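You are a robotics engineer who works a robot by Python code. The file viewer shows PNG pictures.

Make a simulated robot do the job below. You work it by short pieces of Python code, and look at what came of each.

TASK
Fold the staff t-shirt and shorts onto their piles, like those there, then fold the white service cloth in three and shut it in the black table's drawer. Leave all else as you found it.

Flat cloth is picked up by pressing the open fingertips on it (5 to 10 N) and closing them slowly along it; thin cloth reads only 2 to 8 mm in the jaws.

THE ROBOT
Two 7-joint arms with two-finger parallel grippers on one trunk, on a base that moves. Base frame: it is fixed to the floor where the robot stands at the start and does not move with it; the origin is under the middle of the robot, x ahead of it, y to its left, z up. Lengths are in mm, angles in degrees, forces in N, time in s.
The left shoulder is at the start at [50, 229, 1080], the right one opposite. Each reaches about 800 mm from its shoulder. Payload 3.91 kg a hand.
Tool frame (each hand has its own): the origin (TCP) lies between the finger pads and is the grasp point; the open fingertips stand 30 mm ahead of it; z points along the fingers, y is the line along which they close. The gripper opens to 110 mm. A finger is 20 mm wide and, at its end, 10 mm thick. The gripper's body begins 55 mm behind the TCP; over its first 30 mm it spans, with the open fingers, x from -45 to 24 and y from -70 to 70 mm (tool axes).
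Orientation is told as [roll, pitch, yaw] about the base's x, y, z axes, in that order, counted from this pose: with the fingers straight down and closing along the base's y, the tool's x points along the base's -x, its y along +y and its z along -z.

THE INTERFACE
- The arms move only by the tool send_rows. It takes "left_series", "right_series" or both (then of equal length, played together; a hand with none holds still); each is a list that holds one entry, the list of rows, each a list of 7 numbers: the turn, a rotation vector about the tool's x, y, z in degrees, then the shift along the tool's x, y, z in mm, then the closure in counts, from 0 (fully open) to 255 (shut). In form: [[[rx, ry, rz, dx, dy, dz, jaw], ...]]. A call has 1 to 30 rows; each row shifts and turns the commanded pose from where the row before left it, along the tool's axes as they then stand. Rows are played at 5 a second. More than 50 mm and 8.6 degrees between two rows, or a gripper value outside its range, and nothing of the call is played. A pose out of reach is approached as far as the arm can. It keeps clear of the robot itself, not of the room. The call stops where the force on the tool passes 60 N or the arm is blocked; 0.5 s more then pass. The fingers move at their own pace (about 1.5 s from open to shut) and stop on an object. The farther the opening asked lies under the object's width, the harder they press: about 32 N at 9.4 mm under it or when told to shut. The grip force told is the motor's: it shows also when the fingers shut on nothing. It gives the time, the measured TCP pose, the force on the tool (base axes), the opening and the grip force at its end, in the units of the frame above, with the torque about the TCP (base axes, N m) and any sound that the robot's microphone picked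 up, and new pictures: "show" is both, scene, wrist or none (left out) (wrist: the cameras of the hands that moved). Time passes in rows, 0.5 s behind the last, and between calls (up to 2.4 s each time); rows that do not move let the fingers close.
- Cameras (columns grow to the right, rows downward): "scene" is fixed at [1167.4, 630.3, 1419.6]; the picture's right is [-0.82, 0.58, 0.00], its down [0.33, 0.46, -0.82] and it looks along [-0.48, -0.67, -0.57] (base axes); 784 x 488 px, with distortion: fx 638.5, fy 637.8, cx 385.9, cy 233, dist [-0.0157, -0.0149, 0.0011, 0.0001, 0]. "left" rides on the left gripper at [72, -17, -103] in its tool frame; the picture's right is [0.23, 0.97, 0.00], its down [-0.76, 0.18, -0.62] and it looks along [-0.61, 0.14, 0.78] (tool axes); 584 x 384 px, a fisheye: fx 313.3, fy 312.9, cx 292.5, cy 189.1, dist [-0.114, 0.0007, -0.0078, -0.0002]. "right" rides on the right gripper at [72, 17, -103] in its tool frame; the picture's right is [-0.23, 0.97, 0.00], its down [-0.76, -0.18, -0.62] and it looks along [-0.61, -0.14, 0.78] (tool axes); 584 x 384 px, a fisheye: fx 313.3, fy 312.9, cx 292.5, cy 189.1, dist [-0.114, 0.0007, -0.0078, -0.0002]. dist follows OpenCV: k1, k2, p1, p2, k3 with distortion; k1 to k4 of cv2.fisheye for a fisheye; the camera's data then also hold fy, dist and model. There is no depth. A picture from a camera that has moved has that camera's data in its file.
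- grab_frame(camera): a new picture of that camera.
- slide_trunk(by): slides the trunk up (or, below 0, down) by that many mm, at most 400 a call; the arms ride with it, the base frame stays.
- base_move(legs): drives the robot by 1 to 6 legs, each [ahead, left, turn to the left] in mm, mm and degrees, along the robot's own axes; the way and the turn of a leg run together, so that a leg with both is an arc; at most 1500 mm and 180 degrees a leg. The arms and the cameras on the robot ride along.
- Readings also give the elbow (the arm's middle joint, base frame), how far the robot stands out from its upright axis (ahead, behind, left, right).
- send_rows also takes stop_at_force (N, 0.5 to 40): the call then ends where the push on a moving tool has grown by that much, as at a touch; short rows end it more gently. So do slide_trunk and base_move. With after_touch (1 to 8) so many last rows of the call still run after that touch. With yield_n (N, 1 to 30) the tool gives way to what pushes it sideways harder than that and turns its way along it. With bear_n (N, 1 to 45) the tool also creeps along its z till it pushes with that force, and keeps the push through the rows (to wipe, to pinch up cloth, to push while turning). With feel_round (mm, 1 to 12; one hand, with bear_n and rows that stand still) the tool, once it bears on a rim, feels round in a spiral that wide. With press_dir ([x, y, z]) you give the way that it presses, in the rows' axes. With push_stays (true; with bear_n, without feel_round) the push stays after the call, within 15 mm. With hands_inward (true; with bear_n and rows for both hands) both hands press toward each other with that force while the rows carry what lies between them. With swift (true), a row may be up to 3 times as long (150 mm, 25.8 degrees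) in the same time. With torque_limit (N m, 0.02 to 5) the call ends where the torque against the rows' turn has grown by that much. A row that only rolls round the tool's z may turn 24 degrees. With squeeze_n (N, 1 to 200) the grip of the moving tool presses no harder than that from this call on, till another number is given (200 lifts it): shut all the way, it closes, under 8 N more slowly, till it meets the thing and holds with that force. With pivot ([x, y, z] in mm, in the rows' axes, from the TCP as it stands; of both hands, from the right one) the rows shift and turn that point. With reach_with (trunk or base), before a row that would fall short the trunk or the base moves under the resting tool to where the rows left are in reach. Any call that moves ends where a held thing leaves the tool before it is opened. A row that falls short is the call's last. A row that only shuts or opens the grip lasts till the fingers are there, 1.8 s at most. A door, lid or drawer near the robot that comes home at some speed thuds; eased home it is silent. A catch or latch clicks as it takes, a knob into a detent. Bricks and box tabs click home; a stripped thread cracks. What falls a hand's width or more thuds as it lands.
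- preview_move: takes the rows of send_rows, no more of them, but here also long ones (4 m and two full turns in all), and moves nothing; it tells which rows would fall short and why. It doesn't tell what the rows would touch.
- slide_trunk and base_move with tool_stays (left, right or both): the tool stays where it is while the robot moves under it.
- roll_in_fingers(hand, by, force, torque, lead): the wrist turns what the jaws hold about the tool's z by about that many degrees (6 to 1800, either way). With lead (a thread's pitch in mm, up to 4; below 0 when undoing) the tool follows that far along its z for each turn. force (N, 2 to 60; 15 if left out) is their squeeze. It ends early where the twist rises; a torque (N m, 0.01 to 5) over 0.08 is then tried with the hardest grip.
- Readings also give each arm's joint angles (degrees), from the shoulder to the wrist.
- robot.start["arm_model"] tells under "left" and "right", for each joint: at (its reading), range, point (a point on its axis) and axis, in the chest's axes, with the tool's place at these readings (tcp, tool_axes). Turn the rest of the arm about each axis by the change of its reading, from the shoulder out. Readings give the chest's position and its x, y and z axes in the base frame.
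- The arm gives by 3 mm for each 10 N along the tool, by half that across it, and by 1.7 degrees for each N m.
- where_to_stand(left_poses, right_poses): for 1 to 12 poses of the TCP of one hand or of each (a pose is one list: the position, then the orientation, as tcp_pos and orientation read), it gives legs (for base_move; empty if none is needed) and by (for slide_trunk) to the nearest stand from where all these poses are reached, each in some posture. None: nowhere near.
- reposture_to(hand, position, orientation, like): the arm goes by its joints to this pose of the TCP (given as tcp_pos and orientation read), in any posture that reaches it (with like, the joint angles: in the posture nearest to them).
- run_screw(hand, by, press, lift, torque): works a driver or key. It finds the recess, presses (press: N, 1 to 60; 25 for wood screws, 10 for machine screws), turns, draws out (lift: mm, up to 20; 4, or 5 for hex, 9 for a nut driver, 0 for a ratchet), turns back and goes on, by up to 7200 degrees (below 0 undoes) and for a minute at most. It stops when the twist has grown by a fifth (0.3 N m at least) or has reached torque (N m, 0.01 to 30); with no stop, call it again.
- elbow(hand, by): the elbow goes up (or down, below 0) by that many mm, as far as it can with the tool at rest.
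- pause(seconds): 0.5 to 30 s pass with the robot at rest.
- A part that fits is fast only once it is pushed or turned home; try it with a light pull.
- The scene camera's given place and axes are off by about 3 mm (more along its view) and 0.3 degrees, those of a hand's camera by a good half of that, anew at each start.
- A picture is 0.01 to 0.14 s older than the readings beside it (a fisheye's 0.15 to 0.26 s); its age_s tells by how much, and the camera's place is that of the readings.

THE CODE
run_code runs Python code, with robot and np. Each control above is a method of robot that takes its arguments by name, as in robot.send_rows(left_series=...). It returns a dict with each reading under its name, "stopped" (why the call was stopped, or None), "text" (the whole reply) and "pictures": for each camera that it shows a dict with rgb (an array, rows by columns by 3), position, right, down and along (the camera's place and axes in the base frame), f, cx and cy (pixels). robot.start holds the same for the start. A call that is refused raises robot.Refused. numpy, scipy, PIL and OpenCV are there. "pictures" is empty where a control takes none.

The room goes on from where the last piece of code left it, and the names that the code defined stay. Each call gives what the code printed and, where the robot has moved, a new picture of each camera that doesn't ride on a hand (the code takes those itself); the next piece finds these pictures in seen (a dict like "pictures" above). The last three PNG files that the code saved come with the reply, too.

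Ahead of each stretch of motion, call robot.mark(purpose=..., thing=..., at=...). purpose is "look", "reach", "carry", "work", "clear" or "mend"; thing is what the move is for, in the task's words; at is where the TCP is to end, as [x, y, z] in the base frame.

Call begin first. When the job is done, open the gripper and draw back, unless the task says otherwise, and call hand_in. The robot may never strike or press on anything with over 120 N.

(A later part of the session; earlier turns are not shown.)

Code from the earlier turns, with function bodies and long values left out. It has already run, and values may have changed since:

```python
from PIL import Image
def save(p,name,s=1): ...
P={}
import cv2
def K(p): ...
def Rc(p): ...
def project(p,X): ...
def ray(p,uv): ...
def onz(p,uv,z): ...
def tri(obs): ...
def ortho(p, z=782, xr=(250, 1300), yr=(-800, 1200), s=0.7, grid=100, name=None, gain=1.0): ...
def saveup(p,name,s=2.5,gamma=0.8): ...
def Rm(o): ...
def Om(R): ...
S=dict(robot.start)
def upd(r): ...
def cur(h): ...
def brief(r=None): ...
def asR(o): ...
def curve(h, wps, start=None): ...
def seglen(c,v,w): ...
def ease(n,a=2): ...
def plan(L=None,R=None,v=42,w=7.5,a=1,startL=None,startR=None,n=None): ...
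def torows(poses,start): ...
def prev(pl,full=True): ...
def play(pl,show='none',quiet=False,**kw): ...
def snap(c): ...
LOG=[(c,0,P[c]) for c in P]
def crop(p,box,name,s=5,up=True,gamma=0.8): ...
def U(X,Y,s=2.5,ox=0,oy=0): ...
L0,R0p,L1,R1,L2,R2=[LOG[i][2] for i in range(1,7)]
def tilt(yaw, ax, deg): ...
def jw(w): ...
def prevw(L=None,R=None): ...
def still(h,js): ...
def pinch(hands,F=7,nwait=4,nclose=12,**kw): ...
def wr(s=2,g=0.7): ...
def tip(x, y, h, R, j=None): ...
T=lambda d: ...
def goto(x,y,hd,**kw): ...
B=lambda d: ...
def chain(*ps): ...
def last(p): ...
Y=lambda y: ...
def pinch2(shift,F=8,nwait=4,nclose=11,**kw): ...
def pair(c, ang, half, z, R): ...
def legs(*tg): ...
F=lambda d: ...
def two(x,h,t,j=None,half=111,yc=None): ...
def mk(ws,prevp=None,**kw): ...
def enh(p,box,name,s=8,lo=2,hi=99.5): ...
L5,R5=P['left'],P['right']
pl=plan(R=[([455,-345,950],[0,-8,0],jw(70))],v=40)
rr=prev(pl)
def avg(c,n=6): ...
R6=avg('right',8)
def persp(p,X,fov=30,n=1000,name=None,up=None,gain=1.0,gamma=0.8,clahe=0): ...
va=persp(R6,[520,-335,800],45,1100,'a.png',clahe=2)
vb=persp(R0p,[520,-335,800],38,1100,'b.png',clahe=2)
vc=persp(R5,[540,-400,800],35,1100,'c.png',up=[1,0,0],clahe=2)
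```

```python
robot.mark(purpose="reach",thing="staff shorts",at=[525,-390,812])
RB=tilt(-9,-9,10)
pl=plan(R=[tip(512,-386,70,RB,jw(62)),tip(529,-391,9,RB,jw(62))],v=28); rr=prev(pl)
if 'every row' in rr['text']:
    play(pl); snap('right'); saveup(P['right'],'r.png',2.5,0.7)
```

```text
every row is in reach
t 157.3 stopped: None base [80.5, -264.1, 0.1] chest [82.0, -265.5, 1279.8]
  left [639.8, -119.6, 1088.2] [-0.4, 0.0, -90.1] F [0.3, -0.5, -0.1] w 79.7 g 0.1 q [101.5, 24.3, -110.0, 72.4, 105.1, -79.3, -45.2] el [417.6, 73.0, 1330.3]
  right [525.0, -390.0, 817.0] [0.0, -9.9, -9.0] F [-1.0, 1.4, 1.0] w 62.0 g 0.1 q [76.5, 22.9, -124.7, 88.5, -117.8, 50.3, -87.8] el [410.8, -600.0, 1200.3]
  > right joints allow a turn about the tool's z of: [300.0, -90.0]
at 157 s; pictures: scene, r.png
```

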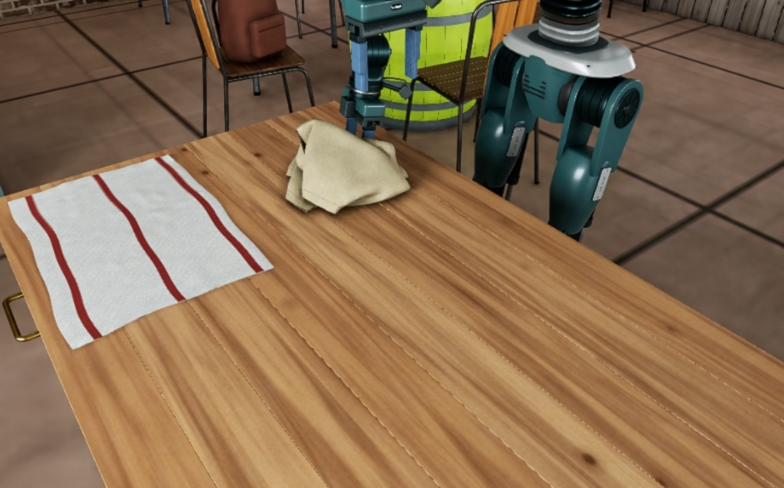

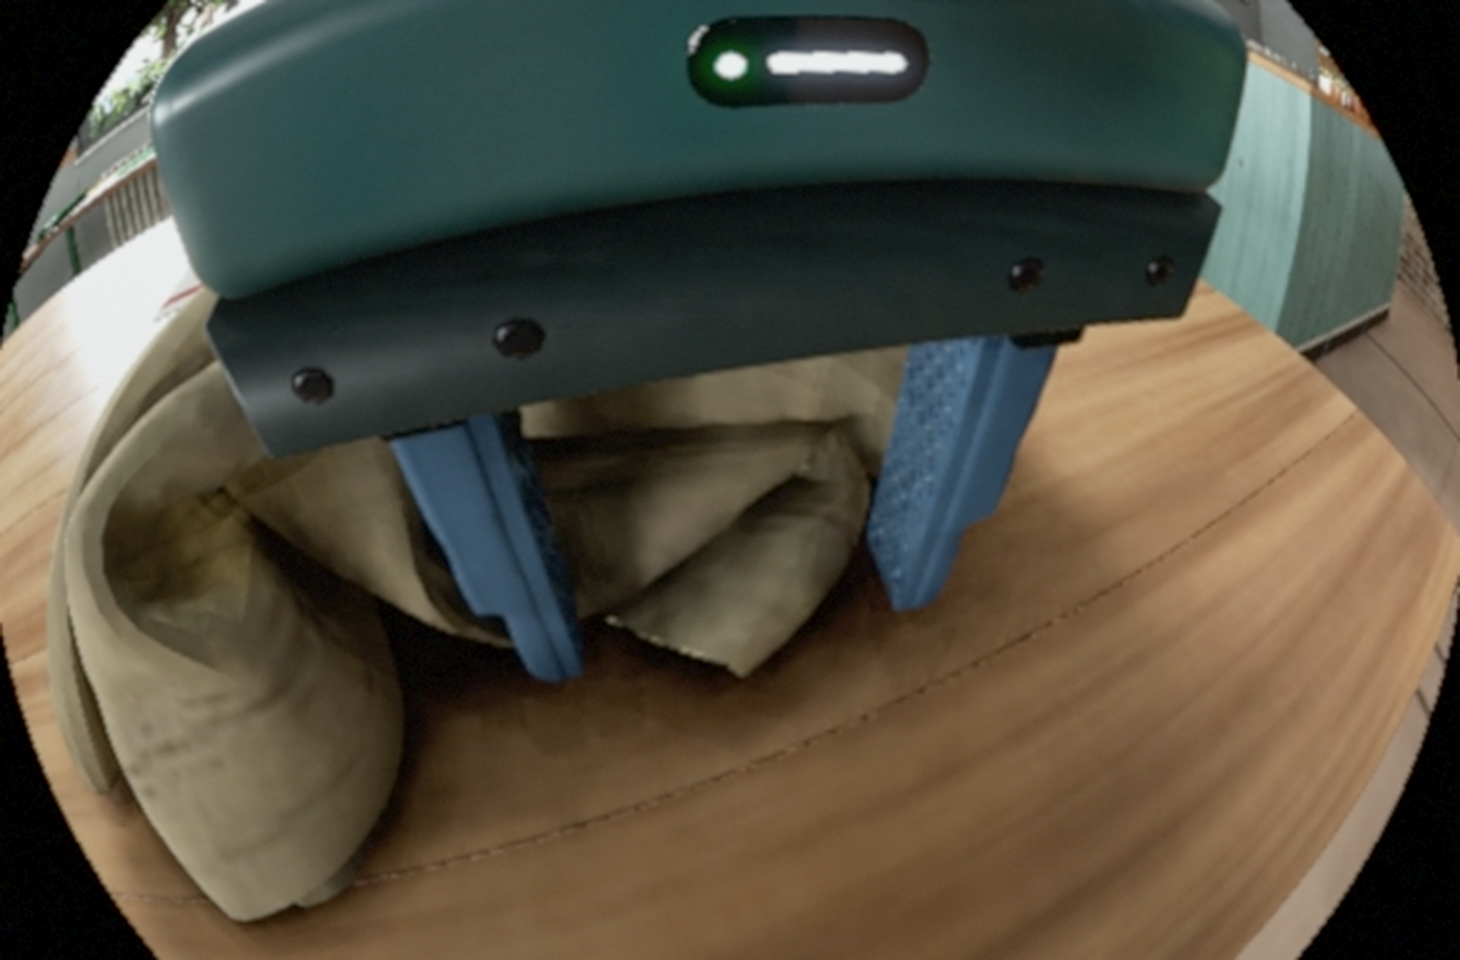

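```python
R7=P['right']
print('B tip',tri([(va,(792,596)),(vc,(490,672)),(R7,U(742,677))]))
print('B edge',tri([(va,(668,468)),(R7,U(610,620))]))
print('B fold',tri([(va,(925,420)),(R7,U(812,470))]))
print('A tip',tri([(va,(232,727)),(vb,(420,780)),(R7,U(243,920))]))
print('A notch',tri([(va,(335,712)),(R7,U(300,905))]))
print('A seam',tri([(va,(190,592)),(R7,U(140,780))]))
print('A dent',tri([(va,(392,450)),(R7,U(240,675))]))
persp(R7,[520,-290,795],55,1000,'a.png',clahe=2);
```

```text
B tip (array([ 510.9, -386.5,  792.5]), [0.8, 0.6, 1.4])
B edge (array([ 624.6, -377.3,  681.8]), [1.1, 1.1])
B fold (array([ 568.2, -429. ,  779.7]), [1.4, 1.4])
A tip (array([ 494.2, -263.3,  772.1]), [0.5, 0.4, 0.2])
A notch (array([ 492., -288.,  783.]), [0.5, 0.5])
A seam (array([ 510.2, -260.8,  806.4]), [1.6, 1.6])
A dent (array([ 524.1, -302.1,  823.1]), [5.4, 5.4])
at 157 s; pictures: a.png
```

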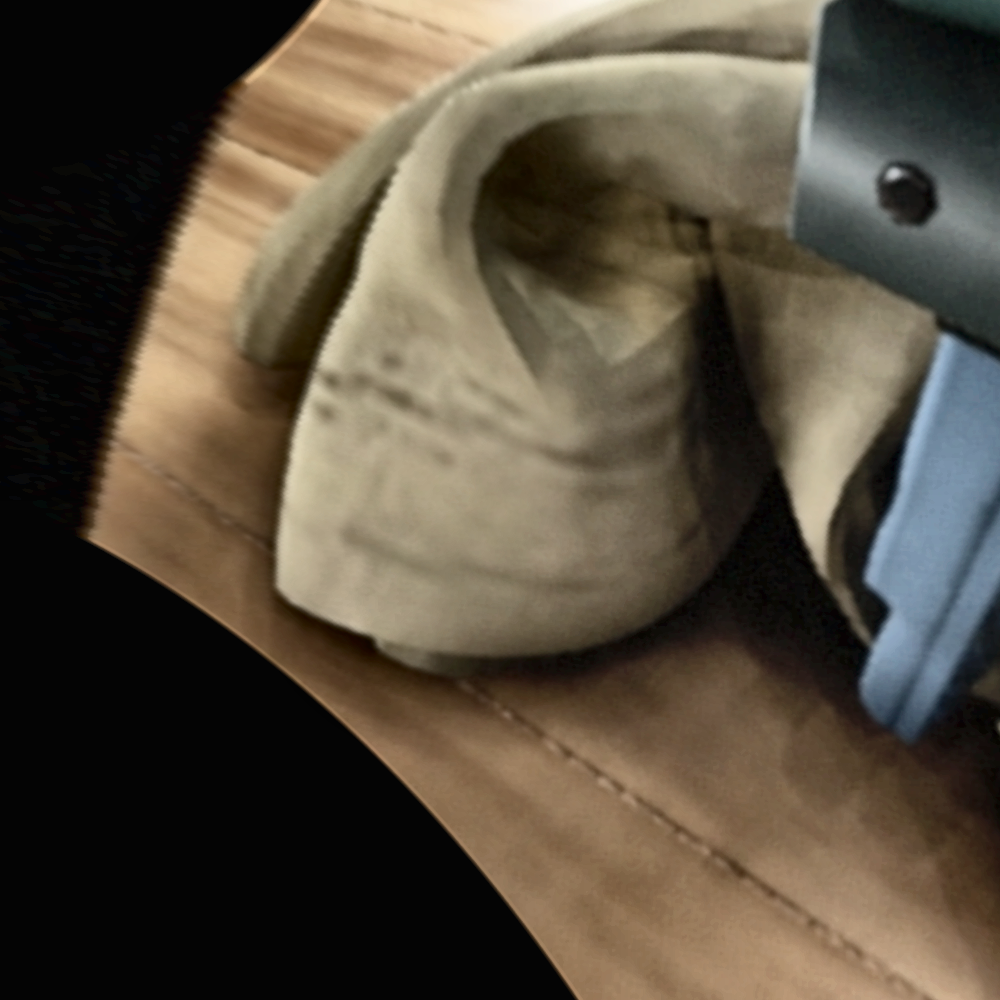

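```python
r=pinch2({'right':[1.5,0,0]},F=6,nwait=3,nclose=9)
snap('right'); saveup(P['right'],'r.png',2.5,0.7)
```

```text
t 167.6 stopped: None base [80.5, -264.1, 0.1] chest [81.5, -265.2, 1279.8]
  left [639.4, -119.5, 1088.3] [-0.4, 0.0, -90.1] F [-0.5, -0.1, 0.2] w 79.7 g 0.0 q [101.5, 24.3, -110.0, 72.4, 105.1, -79.3, -45.2] el [417.6, 73.0, 1330.3]
  right [527.6, -388.3, 812.0] [0.0, -10.2, -8.9] F [0.0, 2.4, 6.0] w 3.1 g 26.1 q [75.4, 22.3, -124.6, 86.7, -118.1, 49.7, -88.4] el [414.8, -597.7, 1193.7]
  > right joints allow a turn about the tool's z of: [300.0, -90.0]
at 168 s; pictures: scene, r.png
```

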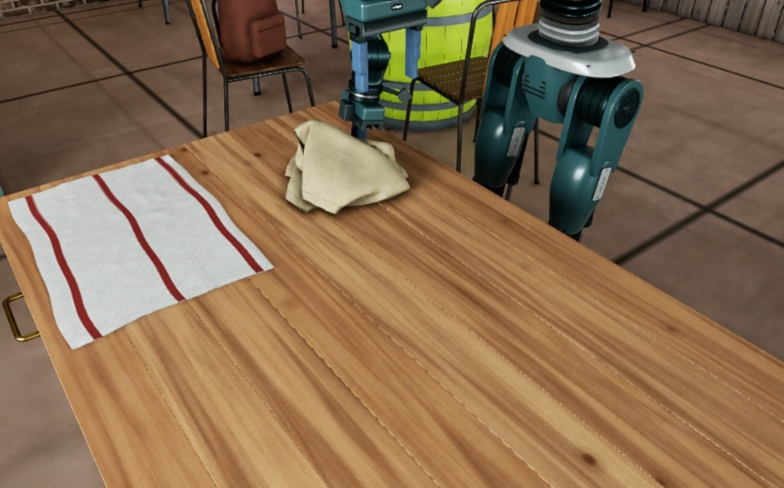

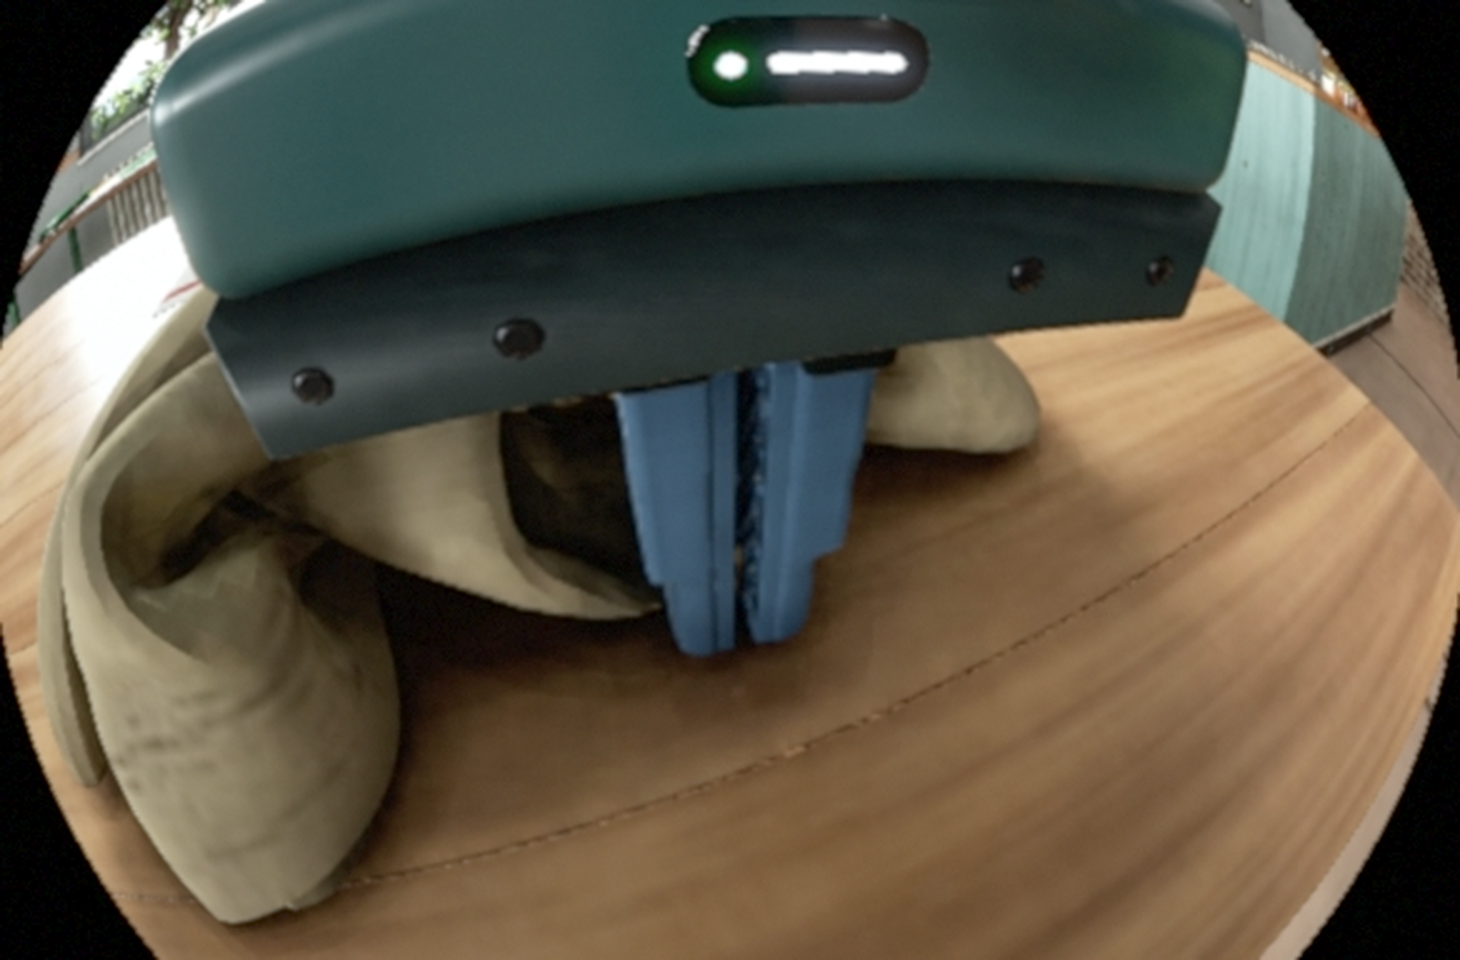

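```python
RB2=tilt(10,75,22)
RA=tilt(-25,-25,8)
pl=plan(R=[tip(524,-405,18,tilt(0,40,12)),tip(505,-445,35,RB2)],L=[([540,-190,1010],Y(-55),jw(66)),tip(490,-255,105,RA,jw(58))],v=30); rr=prev(pl)
if 'every row' in rr['text']:
    play(pl); wr(2.5)
```

```text
every row is in reach
t 170.3 stopped: None base [80.5, -264.1, 0.1] chest [83.5, -265.4, 1280.9]
  left [488.3, -254.8, 915.6] [-0.1, -7.7, -24.9] F [0.5, 0.1, -0.5] w 58.1 g 0.1 q [89.0, 11.5, -122.6, 98.2, 75.0, -54.5, 68.7] el [438.5, 7.1, 1263.9]
  right [502.3, -457.4, 840.2] [19.8, -9.4, 8.1] F [0.2, 0.5, -0.2] w 2.7 g 25.8 q [76.8, 46.1, -123.6, 95.6, -95.5, 28.2, -140.3] el [354.0, -705.6, 1220.4]
  > left joints allow a turn about the tool's z of: [240.0, -110.0]
  > right joints allow a turn about the tool's z of: [320.0, -30.0]
at 170 s; pictures: scene, l.png, r.png
```

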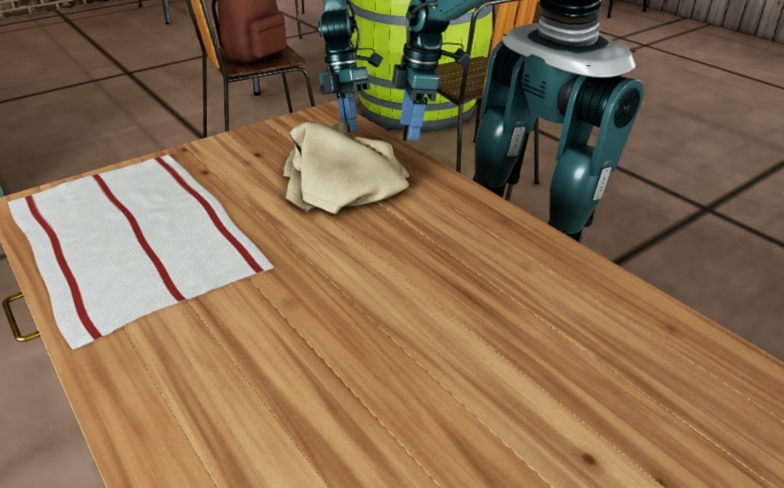

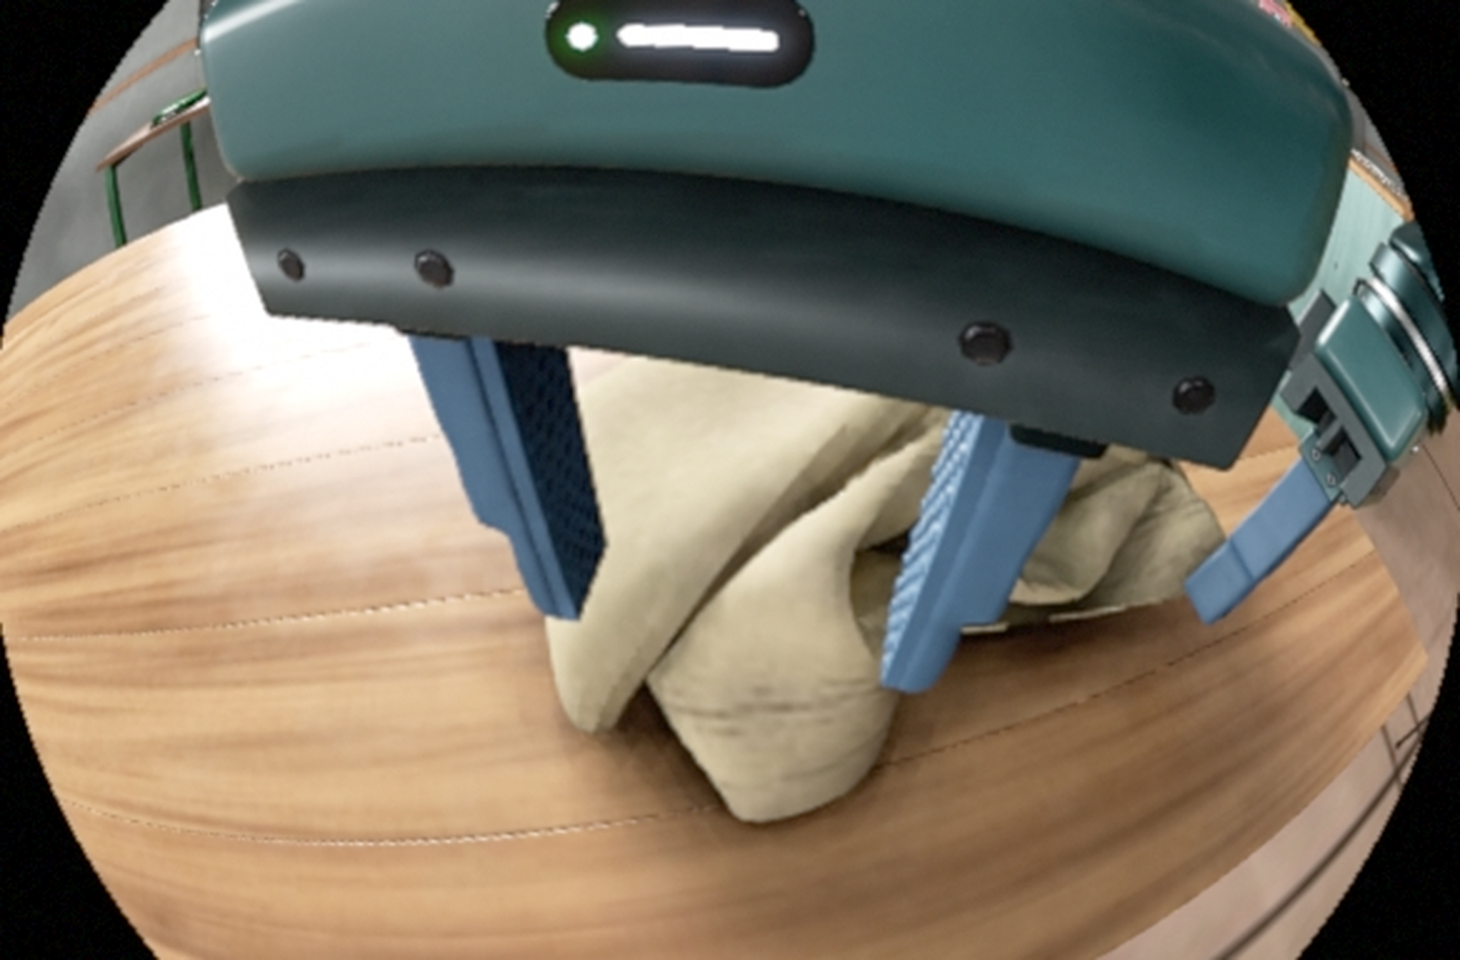

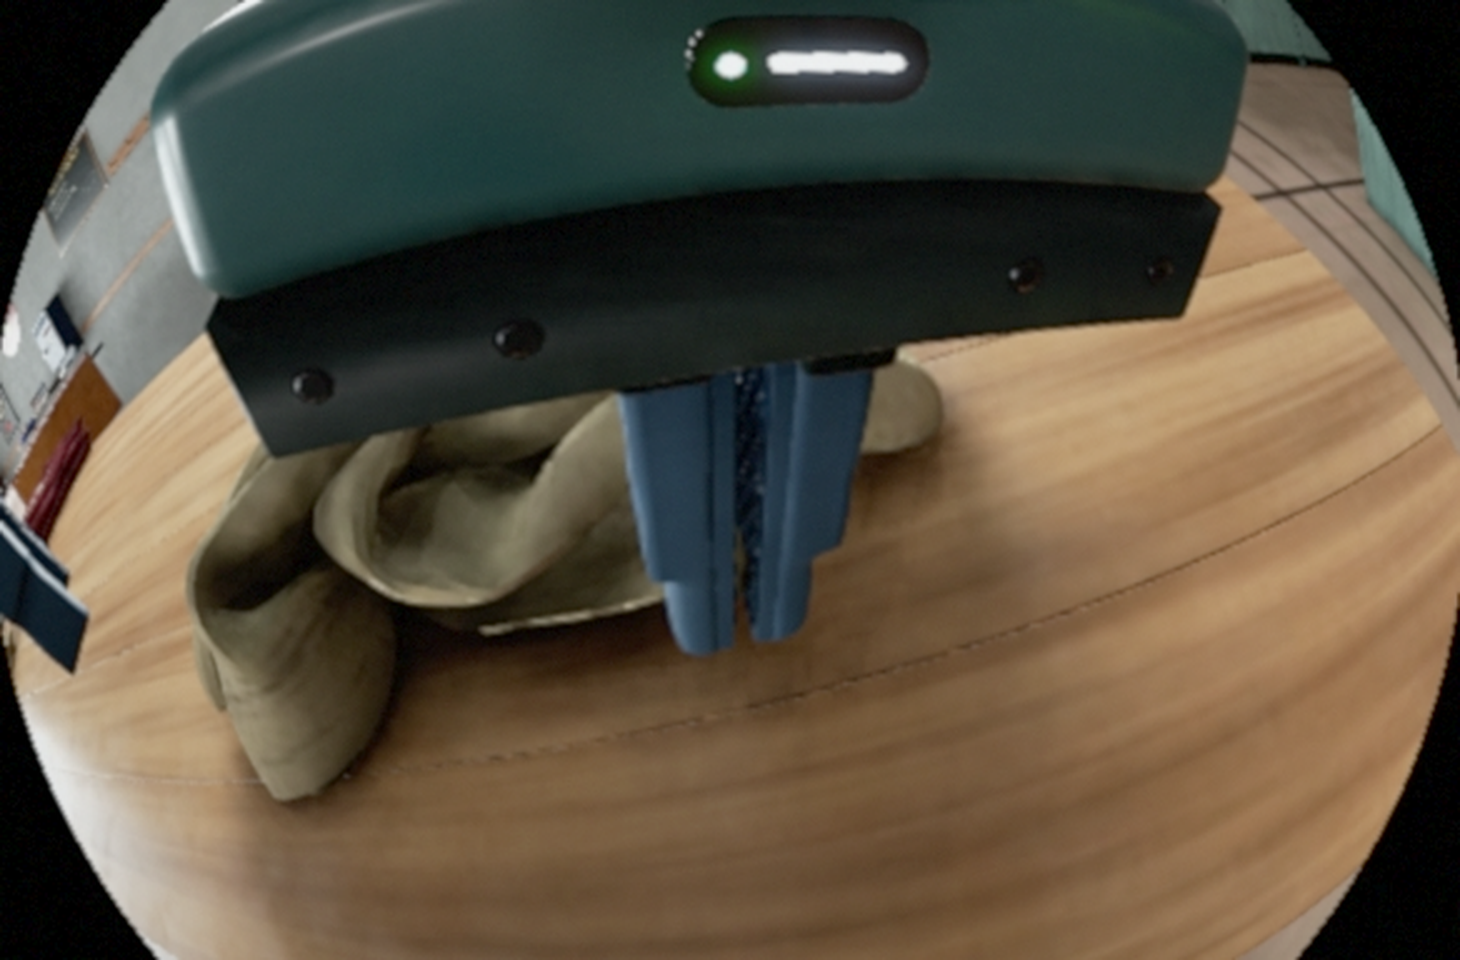

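```python
L6=P['left']
print('A tip',tri([(L6,U(745,822)),(P['right'],U(283,800))]))
RA=tilt(-20,-20,6)
robot.mark(purpose="reach",thing="staff shorts",at=[511,-275,812])
pl=plan(L=[tip(510,-274,50,RA,jw(58)),tip(514,-275,8,RA,jw(58))],v=25); rr=prev(pl)
if 'every row' in rr['text']:
    play(pl); snap('left'); saveup(P['left'],'a.png',2,0.7)
    r=pinch2({'left':[3,0,0]},F=7,nwait=4,nclose=9); wr()
```

```text
A tip (array([ 488.8, -264.1,  774.9]), [0.8, 0.8])
every row is in reach
t 171.9 stopped: None base [80.5, -264.1, 0.1] chest [82.8, -264.6, 1278.9]
  left [510.7, -274.1, 818.7] [0.3, -6.2, -20.1] F [0.0, -0.1, 2.3] w 58.1 g 0.0 q [75.6, 2.5, -125.0, 75.4, 75.7, -49.8, 64.2] el [430.0, -38.8, 1189.8]
  right [502.1, -456.9, 840.5] [19.7, -9.4, 8.1] F [0.4, 0.0, 0.5] w 2.7 g 25.9 q [77.0, 46.2, -123.6, 95.9, -95.7, 28.5, -139.9] el [349.1, -706.2, 1218.6]
  > left joints allow a turn about the tool's z of: [230.0, -110.0]
t 175.9 stopped: None base [80.5, -264.1, 0.1] chest [82.3, -264.7, 1278.9]
  left [514.1, -274.4, 813.8] [-0.1, -6.5, -19.7] F [-0.3, -0.1, 7.6] w 8.8 g 27.7 q [75.0, 2.6, -124.6, 74.5, 75.5, -49.3, 63.9] el [429.6, -35.9, 1184.4]
  right [501.8, -457.0, 840.5] [19.7, -9.4, 8.1] F [0.3, 0.5, -0.3] w 2.7 g 26.1 q [77.0, 46.1, -123.6, 95.9, -95.7, 28.4, -139.9] el [349.1, -706.2, 1218.6]
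  > left joints allow a turn about the tool's z of: [230.0, -150.0]
at 176 s; pictures: scene, a.png, l.png, r.png
```

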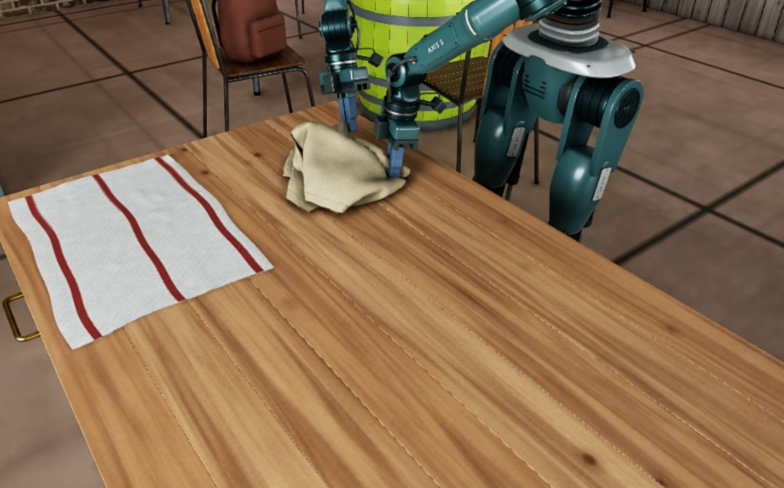

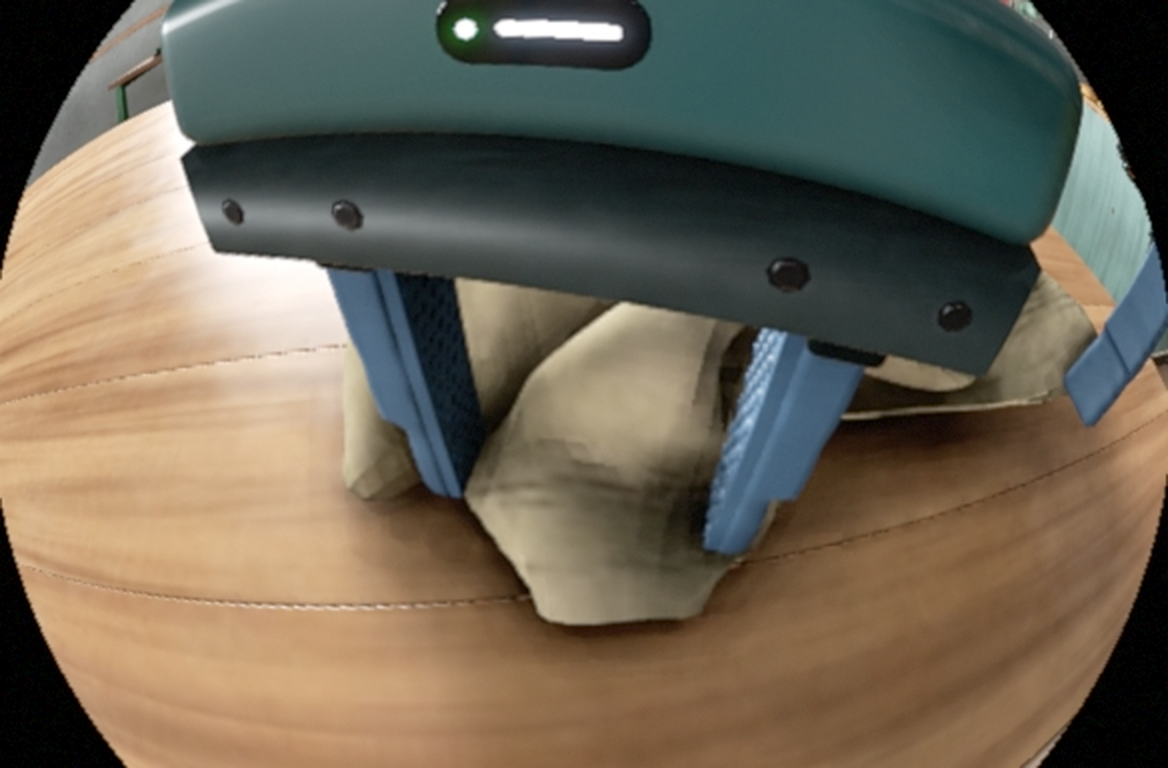

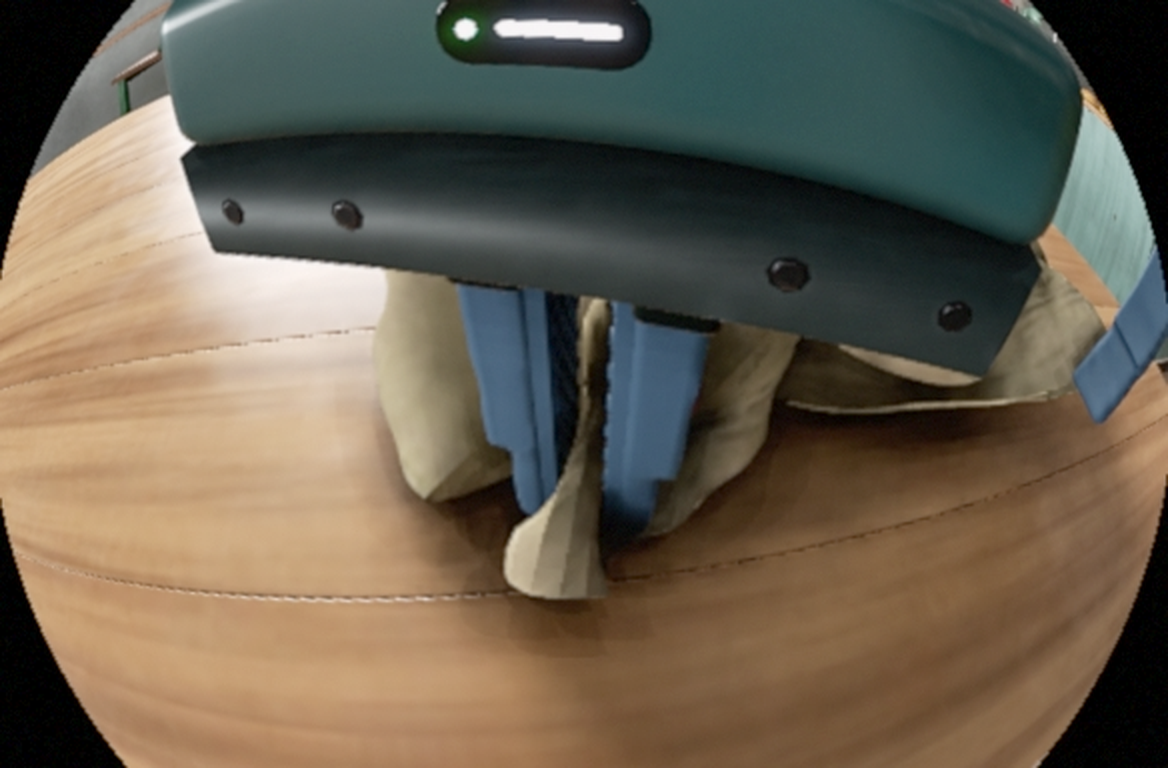

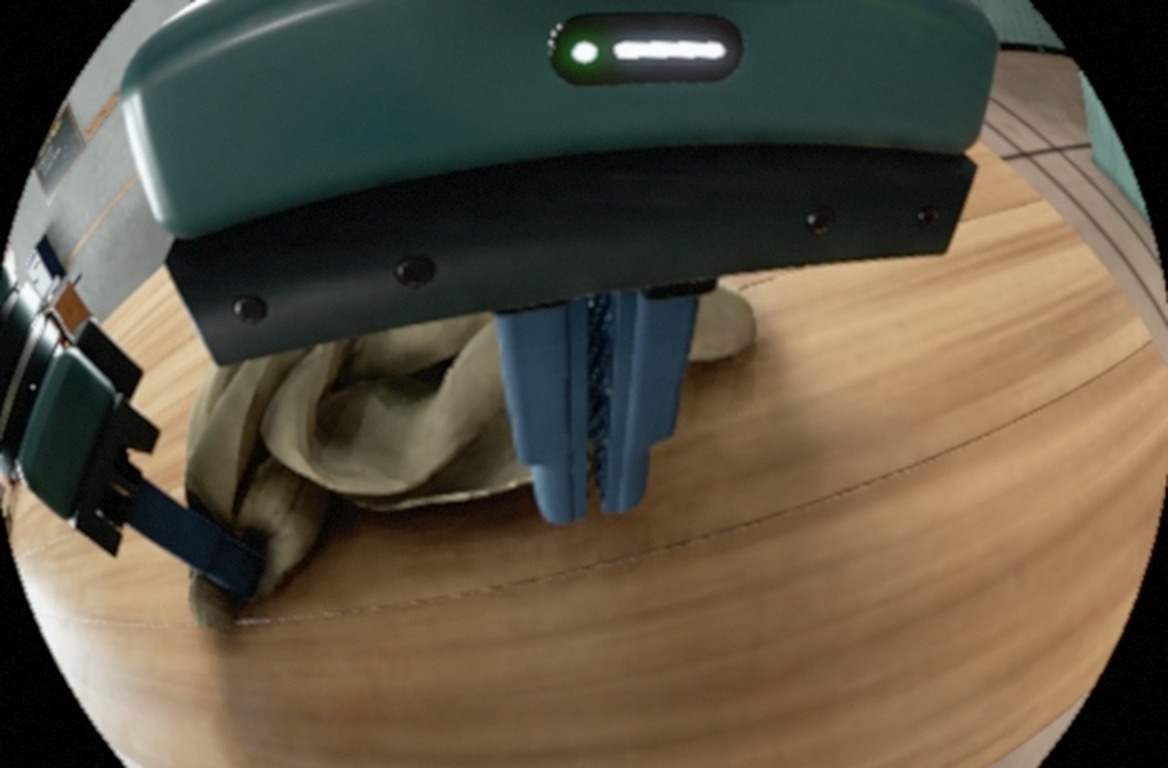

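```python
robot.mark(purpose="work",thing="staff shorts",at=[520,-200,1060])
pl=plan(L=[tip(512,-268,60,tilt(-22,-15,10)),tip(530,-190,270,tilt(-30,0,20))],R=[tip(508,-452,85,tilt(10,60,18)),tip(530,-430,270,tilt(10,0,20))],v=26,a=2); rr=prev(pl)
if 'every row' in rr['text']:
    play(pl); wr()
    crop(snap('scene'),(240,0,520,260),'a.png',4,gamma=0.9)
```

```text
every row is in reach
t 178.9 stopped: None base [80.5, -264.1, 0.1] chest [82.4, -265.2, 1282.1]
  left [521.2, -193.3, 1078.3] [9.6, -17.3, -31.8] F [1.0, -9.2, -1.3] w 8.8 g 28.0 q [110.8, 25.4, -117.6, 115.5, 78.6, -64.5, 62.2] el [408.8, 78.5, 1374.0]
  right [520.3, -428.4, 1078.9] [-2.6, -19.6, 11.2] F [-1.0, 9.0, -0.4] w 3.0 g 25.9 q [108.8, 45.1, -116.5, 122.1, -105.6, 66.5, -110.3] el [355.2, -702.3, 1348.9]
  > left joints allow a turn about the tool's z of: [230.0, -110.0]
  > right joints allow a turn about the tool's z of: [290.0, -60.0]
at 180 s; pictures: scene, l.png, r.png, a.png
```

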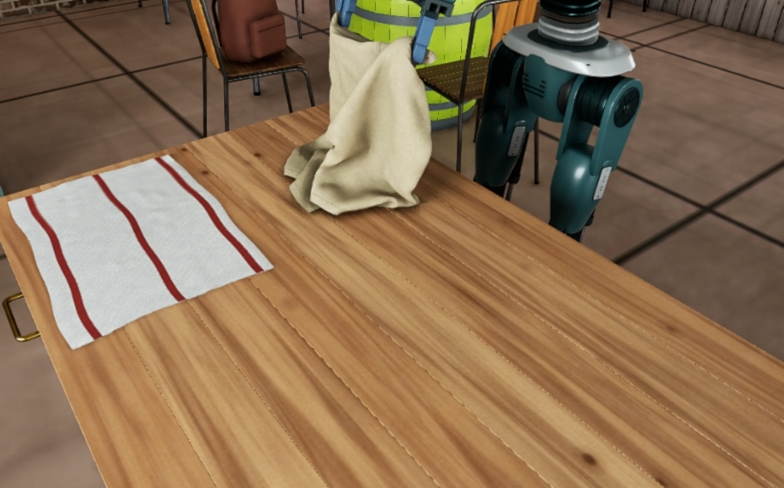

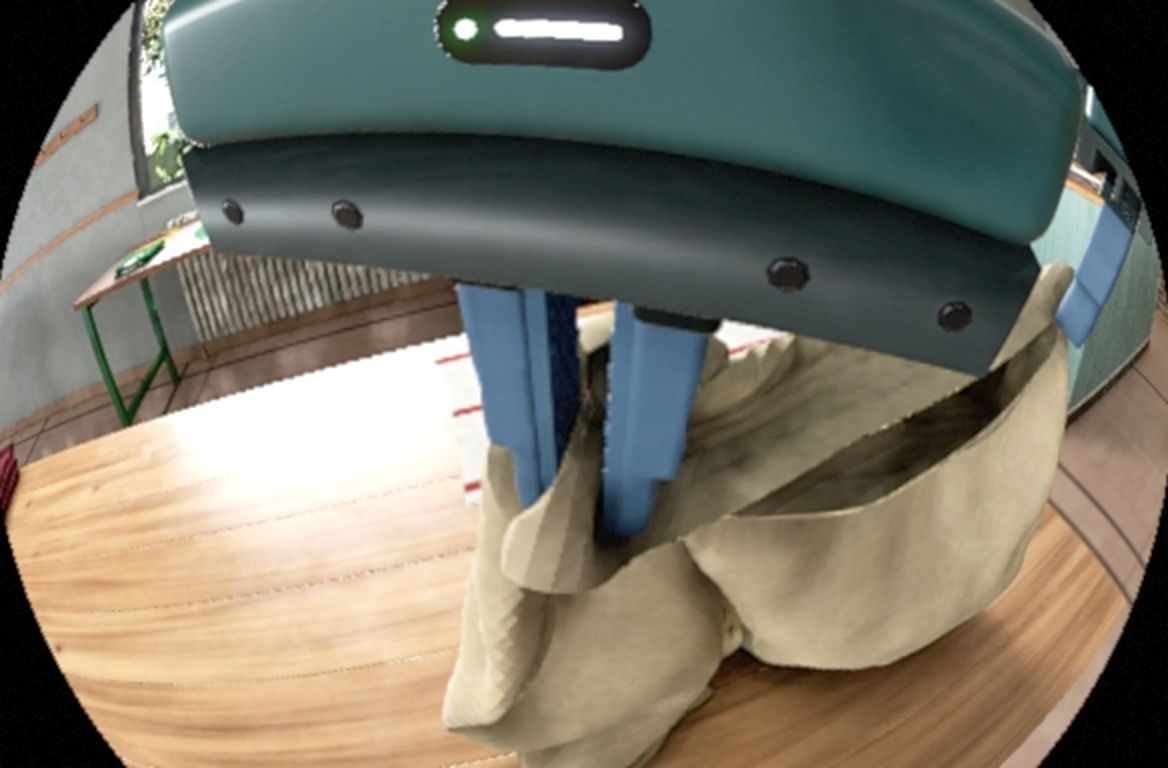

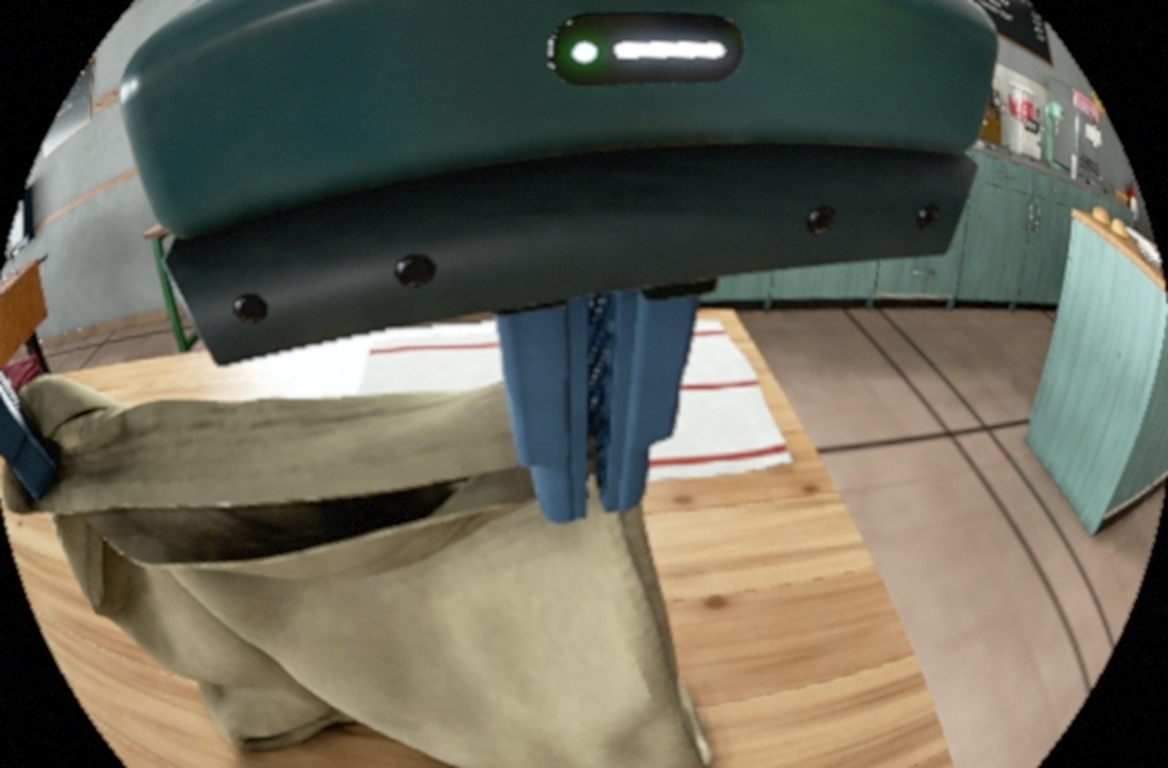

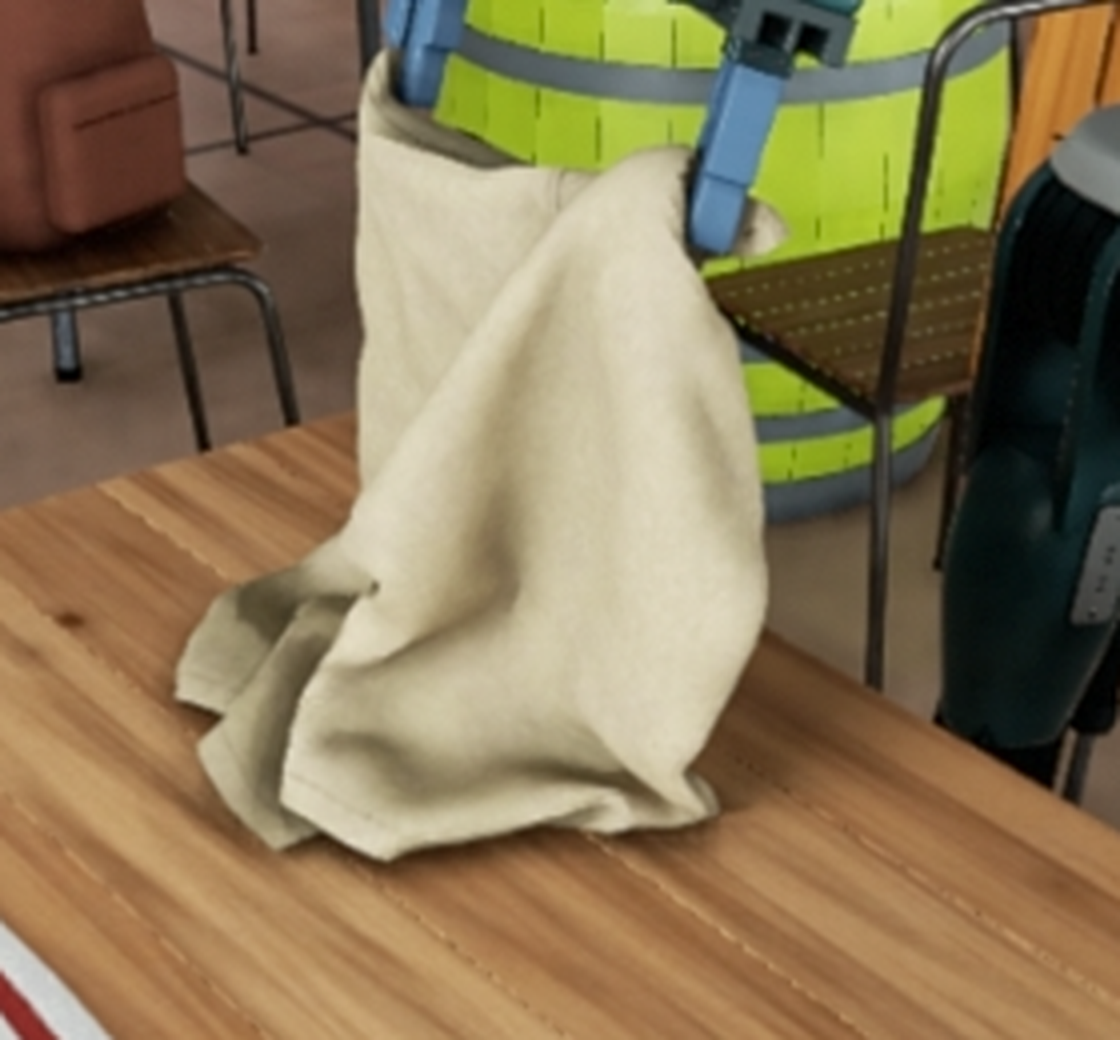

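```python
pl=plan(L=[tip(530,-196,300,tilt(-30,0,22)),tip(560,-110,520,tilt(-30,0,32))],R=[tip(530,-422,300,tilt(10,0,22)),tip(560,-337,520,tilt(10,0,32))],v=30,a=2); rr=prev(pl)
if 'every row' in rr['text']:
    play(pl)
    r=upd(robot.base_move(legs=legs((80,330,0)))); brief(r)
    wr()
    crop(snap('scene'),(430,0,784,420),'a.png',2.5,gamma=0.9)
```

```text
every row is in reach
t 182.9 stopped: None base [80.5, -264.1, 0.1] chest [84.4, -265.2, 1280.7]
  left [543.0, -110.3, 1325.4] [17.9, -26.9, -34.3] F [0.8, -1.3, -0.7] w 8.2 g 27.4 q [136.6, 41.1, -105.5, 110.8, 98.0, -81.4, 37.4] el [306.1, 155.7, 1455.1]
  right [545.1, -337.8, 1322.8] [-6.3, -31.1, 11.6] F [-1.2, 3.3, -1.0] w 3.0 g 25.9 q [130.3, 27.6, -98.4, 104.2, -83.7, 84.2, -114.1] el [348.5, -620.0, 1459.6]
  > left joints allow a turn about the tool's z of: [210.0, -130.0]
  > right joints allow a turn about the tool's z of: [290.0, -50.0]
t 188.6 stopped: None base [83.8, 332.9, -0.1] chest [84.8, 330.1, 1280.2]
  left [543.3, 484.1, 1326.0] [18.2, -26.9, -34.6] F [-0.1, -2.2, -0.6] w 8.2 g 26.5 q [136.7, 41.1, -105.5, 111.0, 97.8, -81.5, 37.4] el [306.9, 747.4, 1454.8]
  right [545.5, 258.1, 1323.2] [-6.3, -31.2, 11.5] F [-1.0, 3.7, -1.5] w 3.0 g 26.2 q [130.3, 27.6, -98.4, 104.2, -83.7, 84.2, -114.1] el [352.2, -22.2, 1460.5]
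at 190 s; pictures: scene, l.png, r.png, a.png
```

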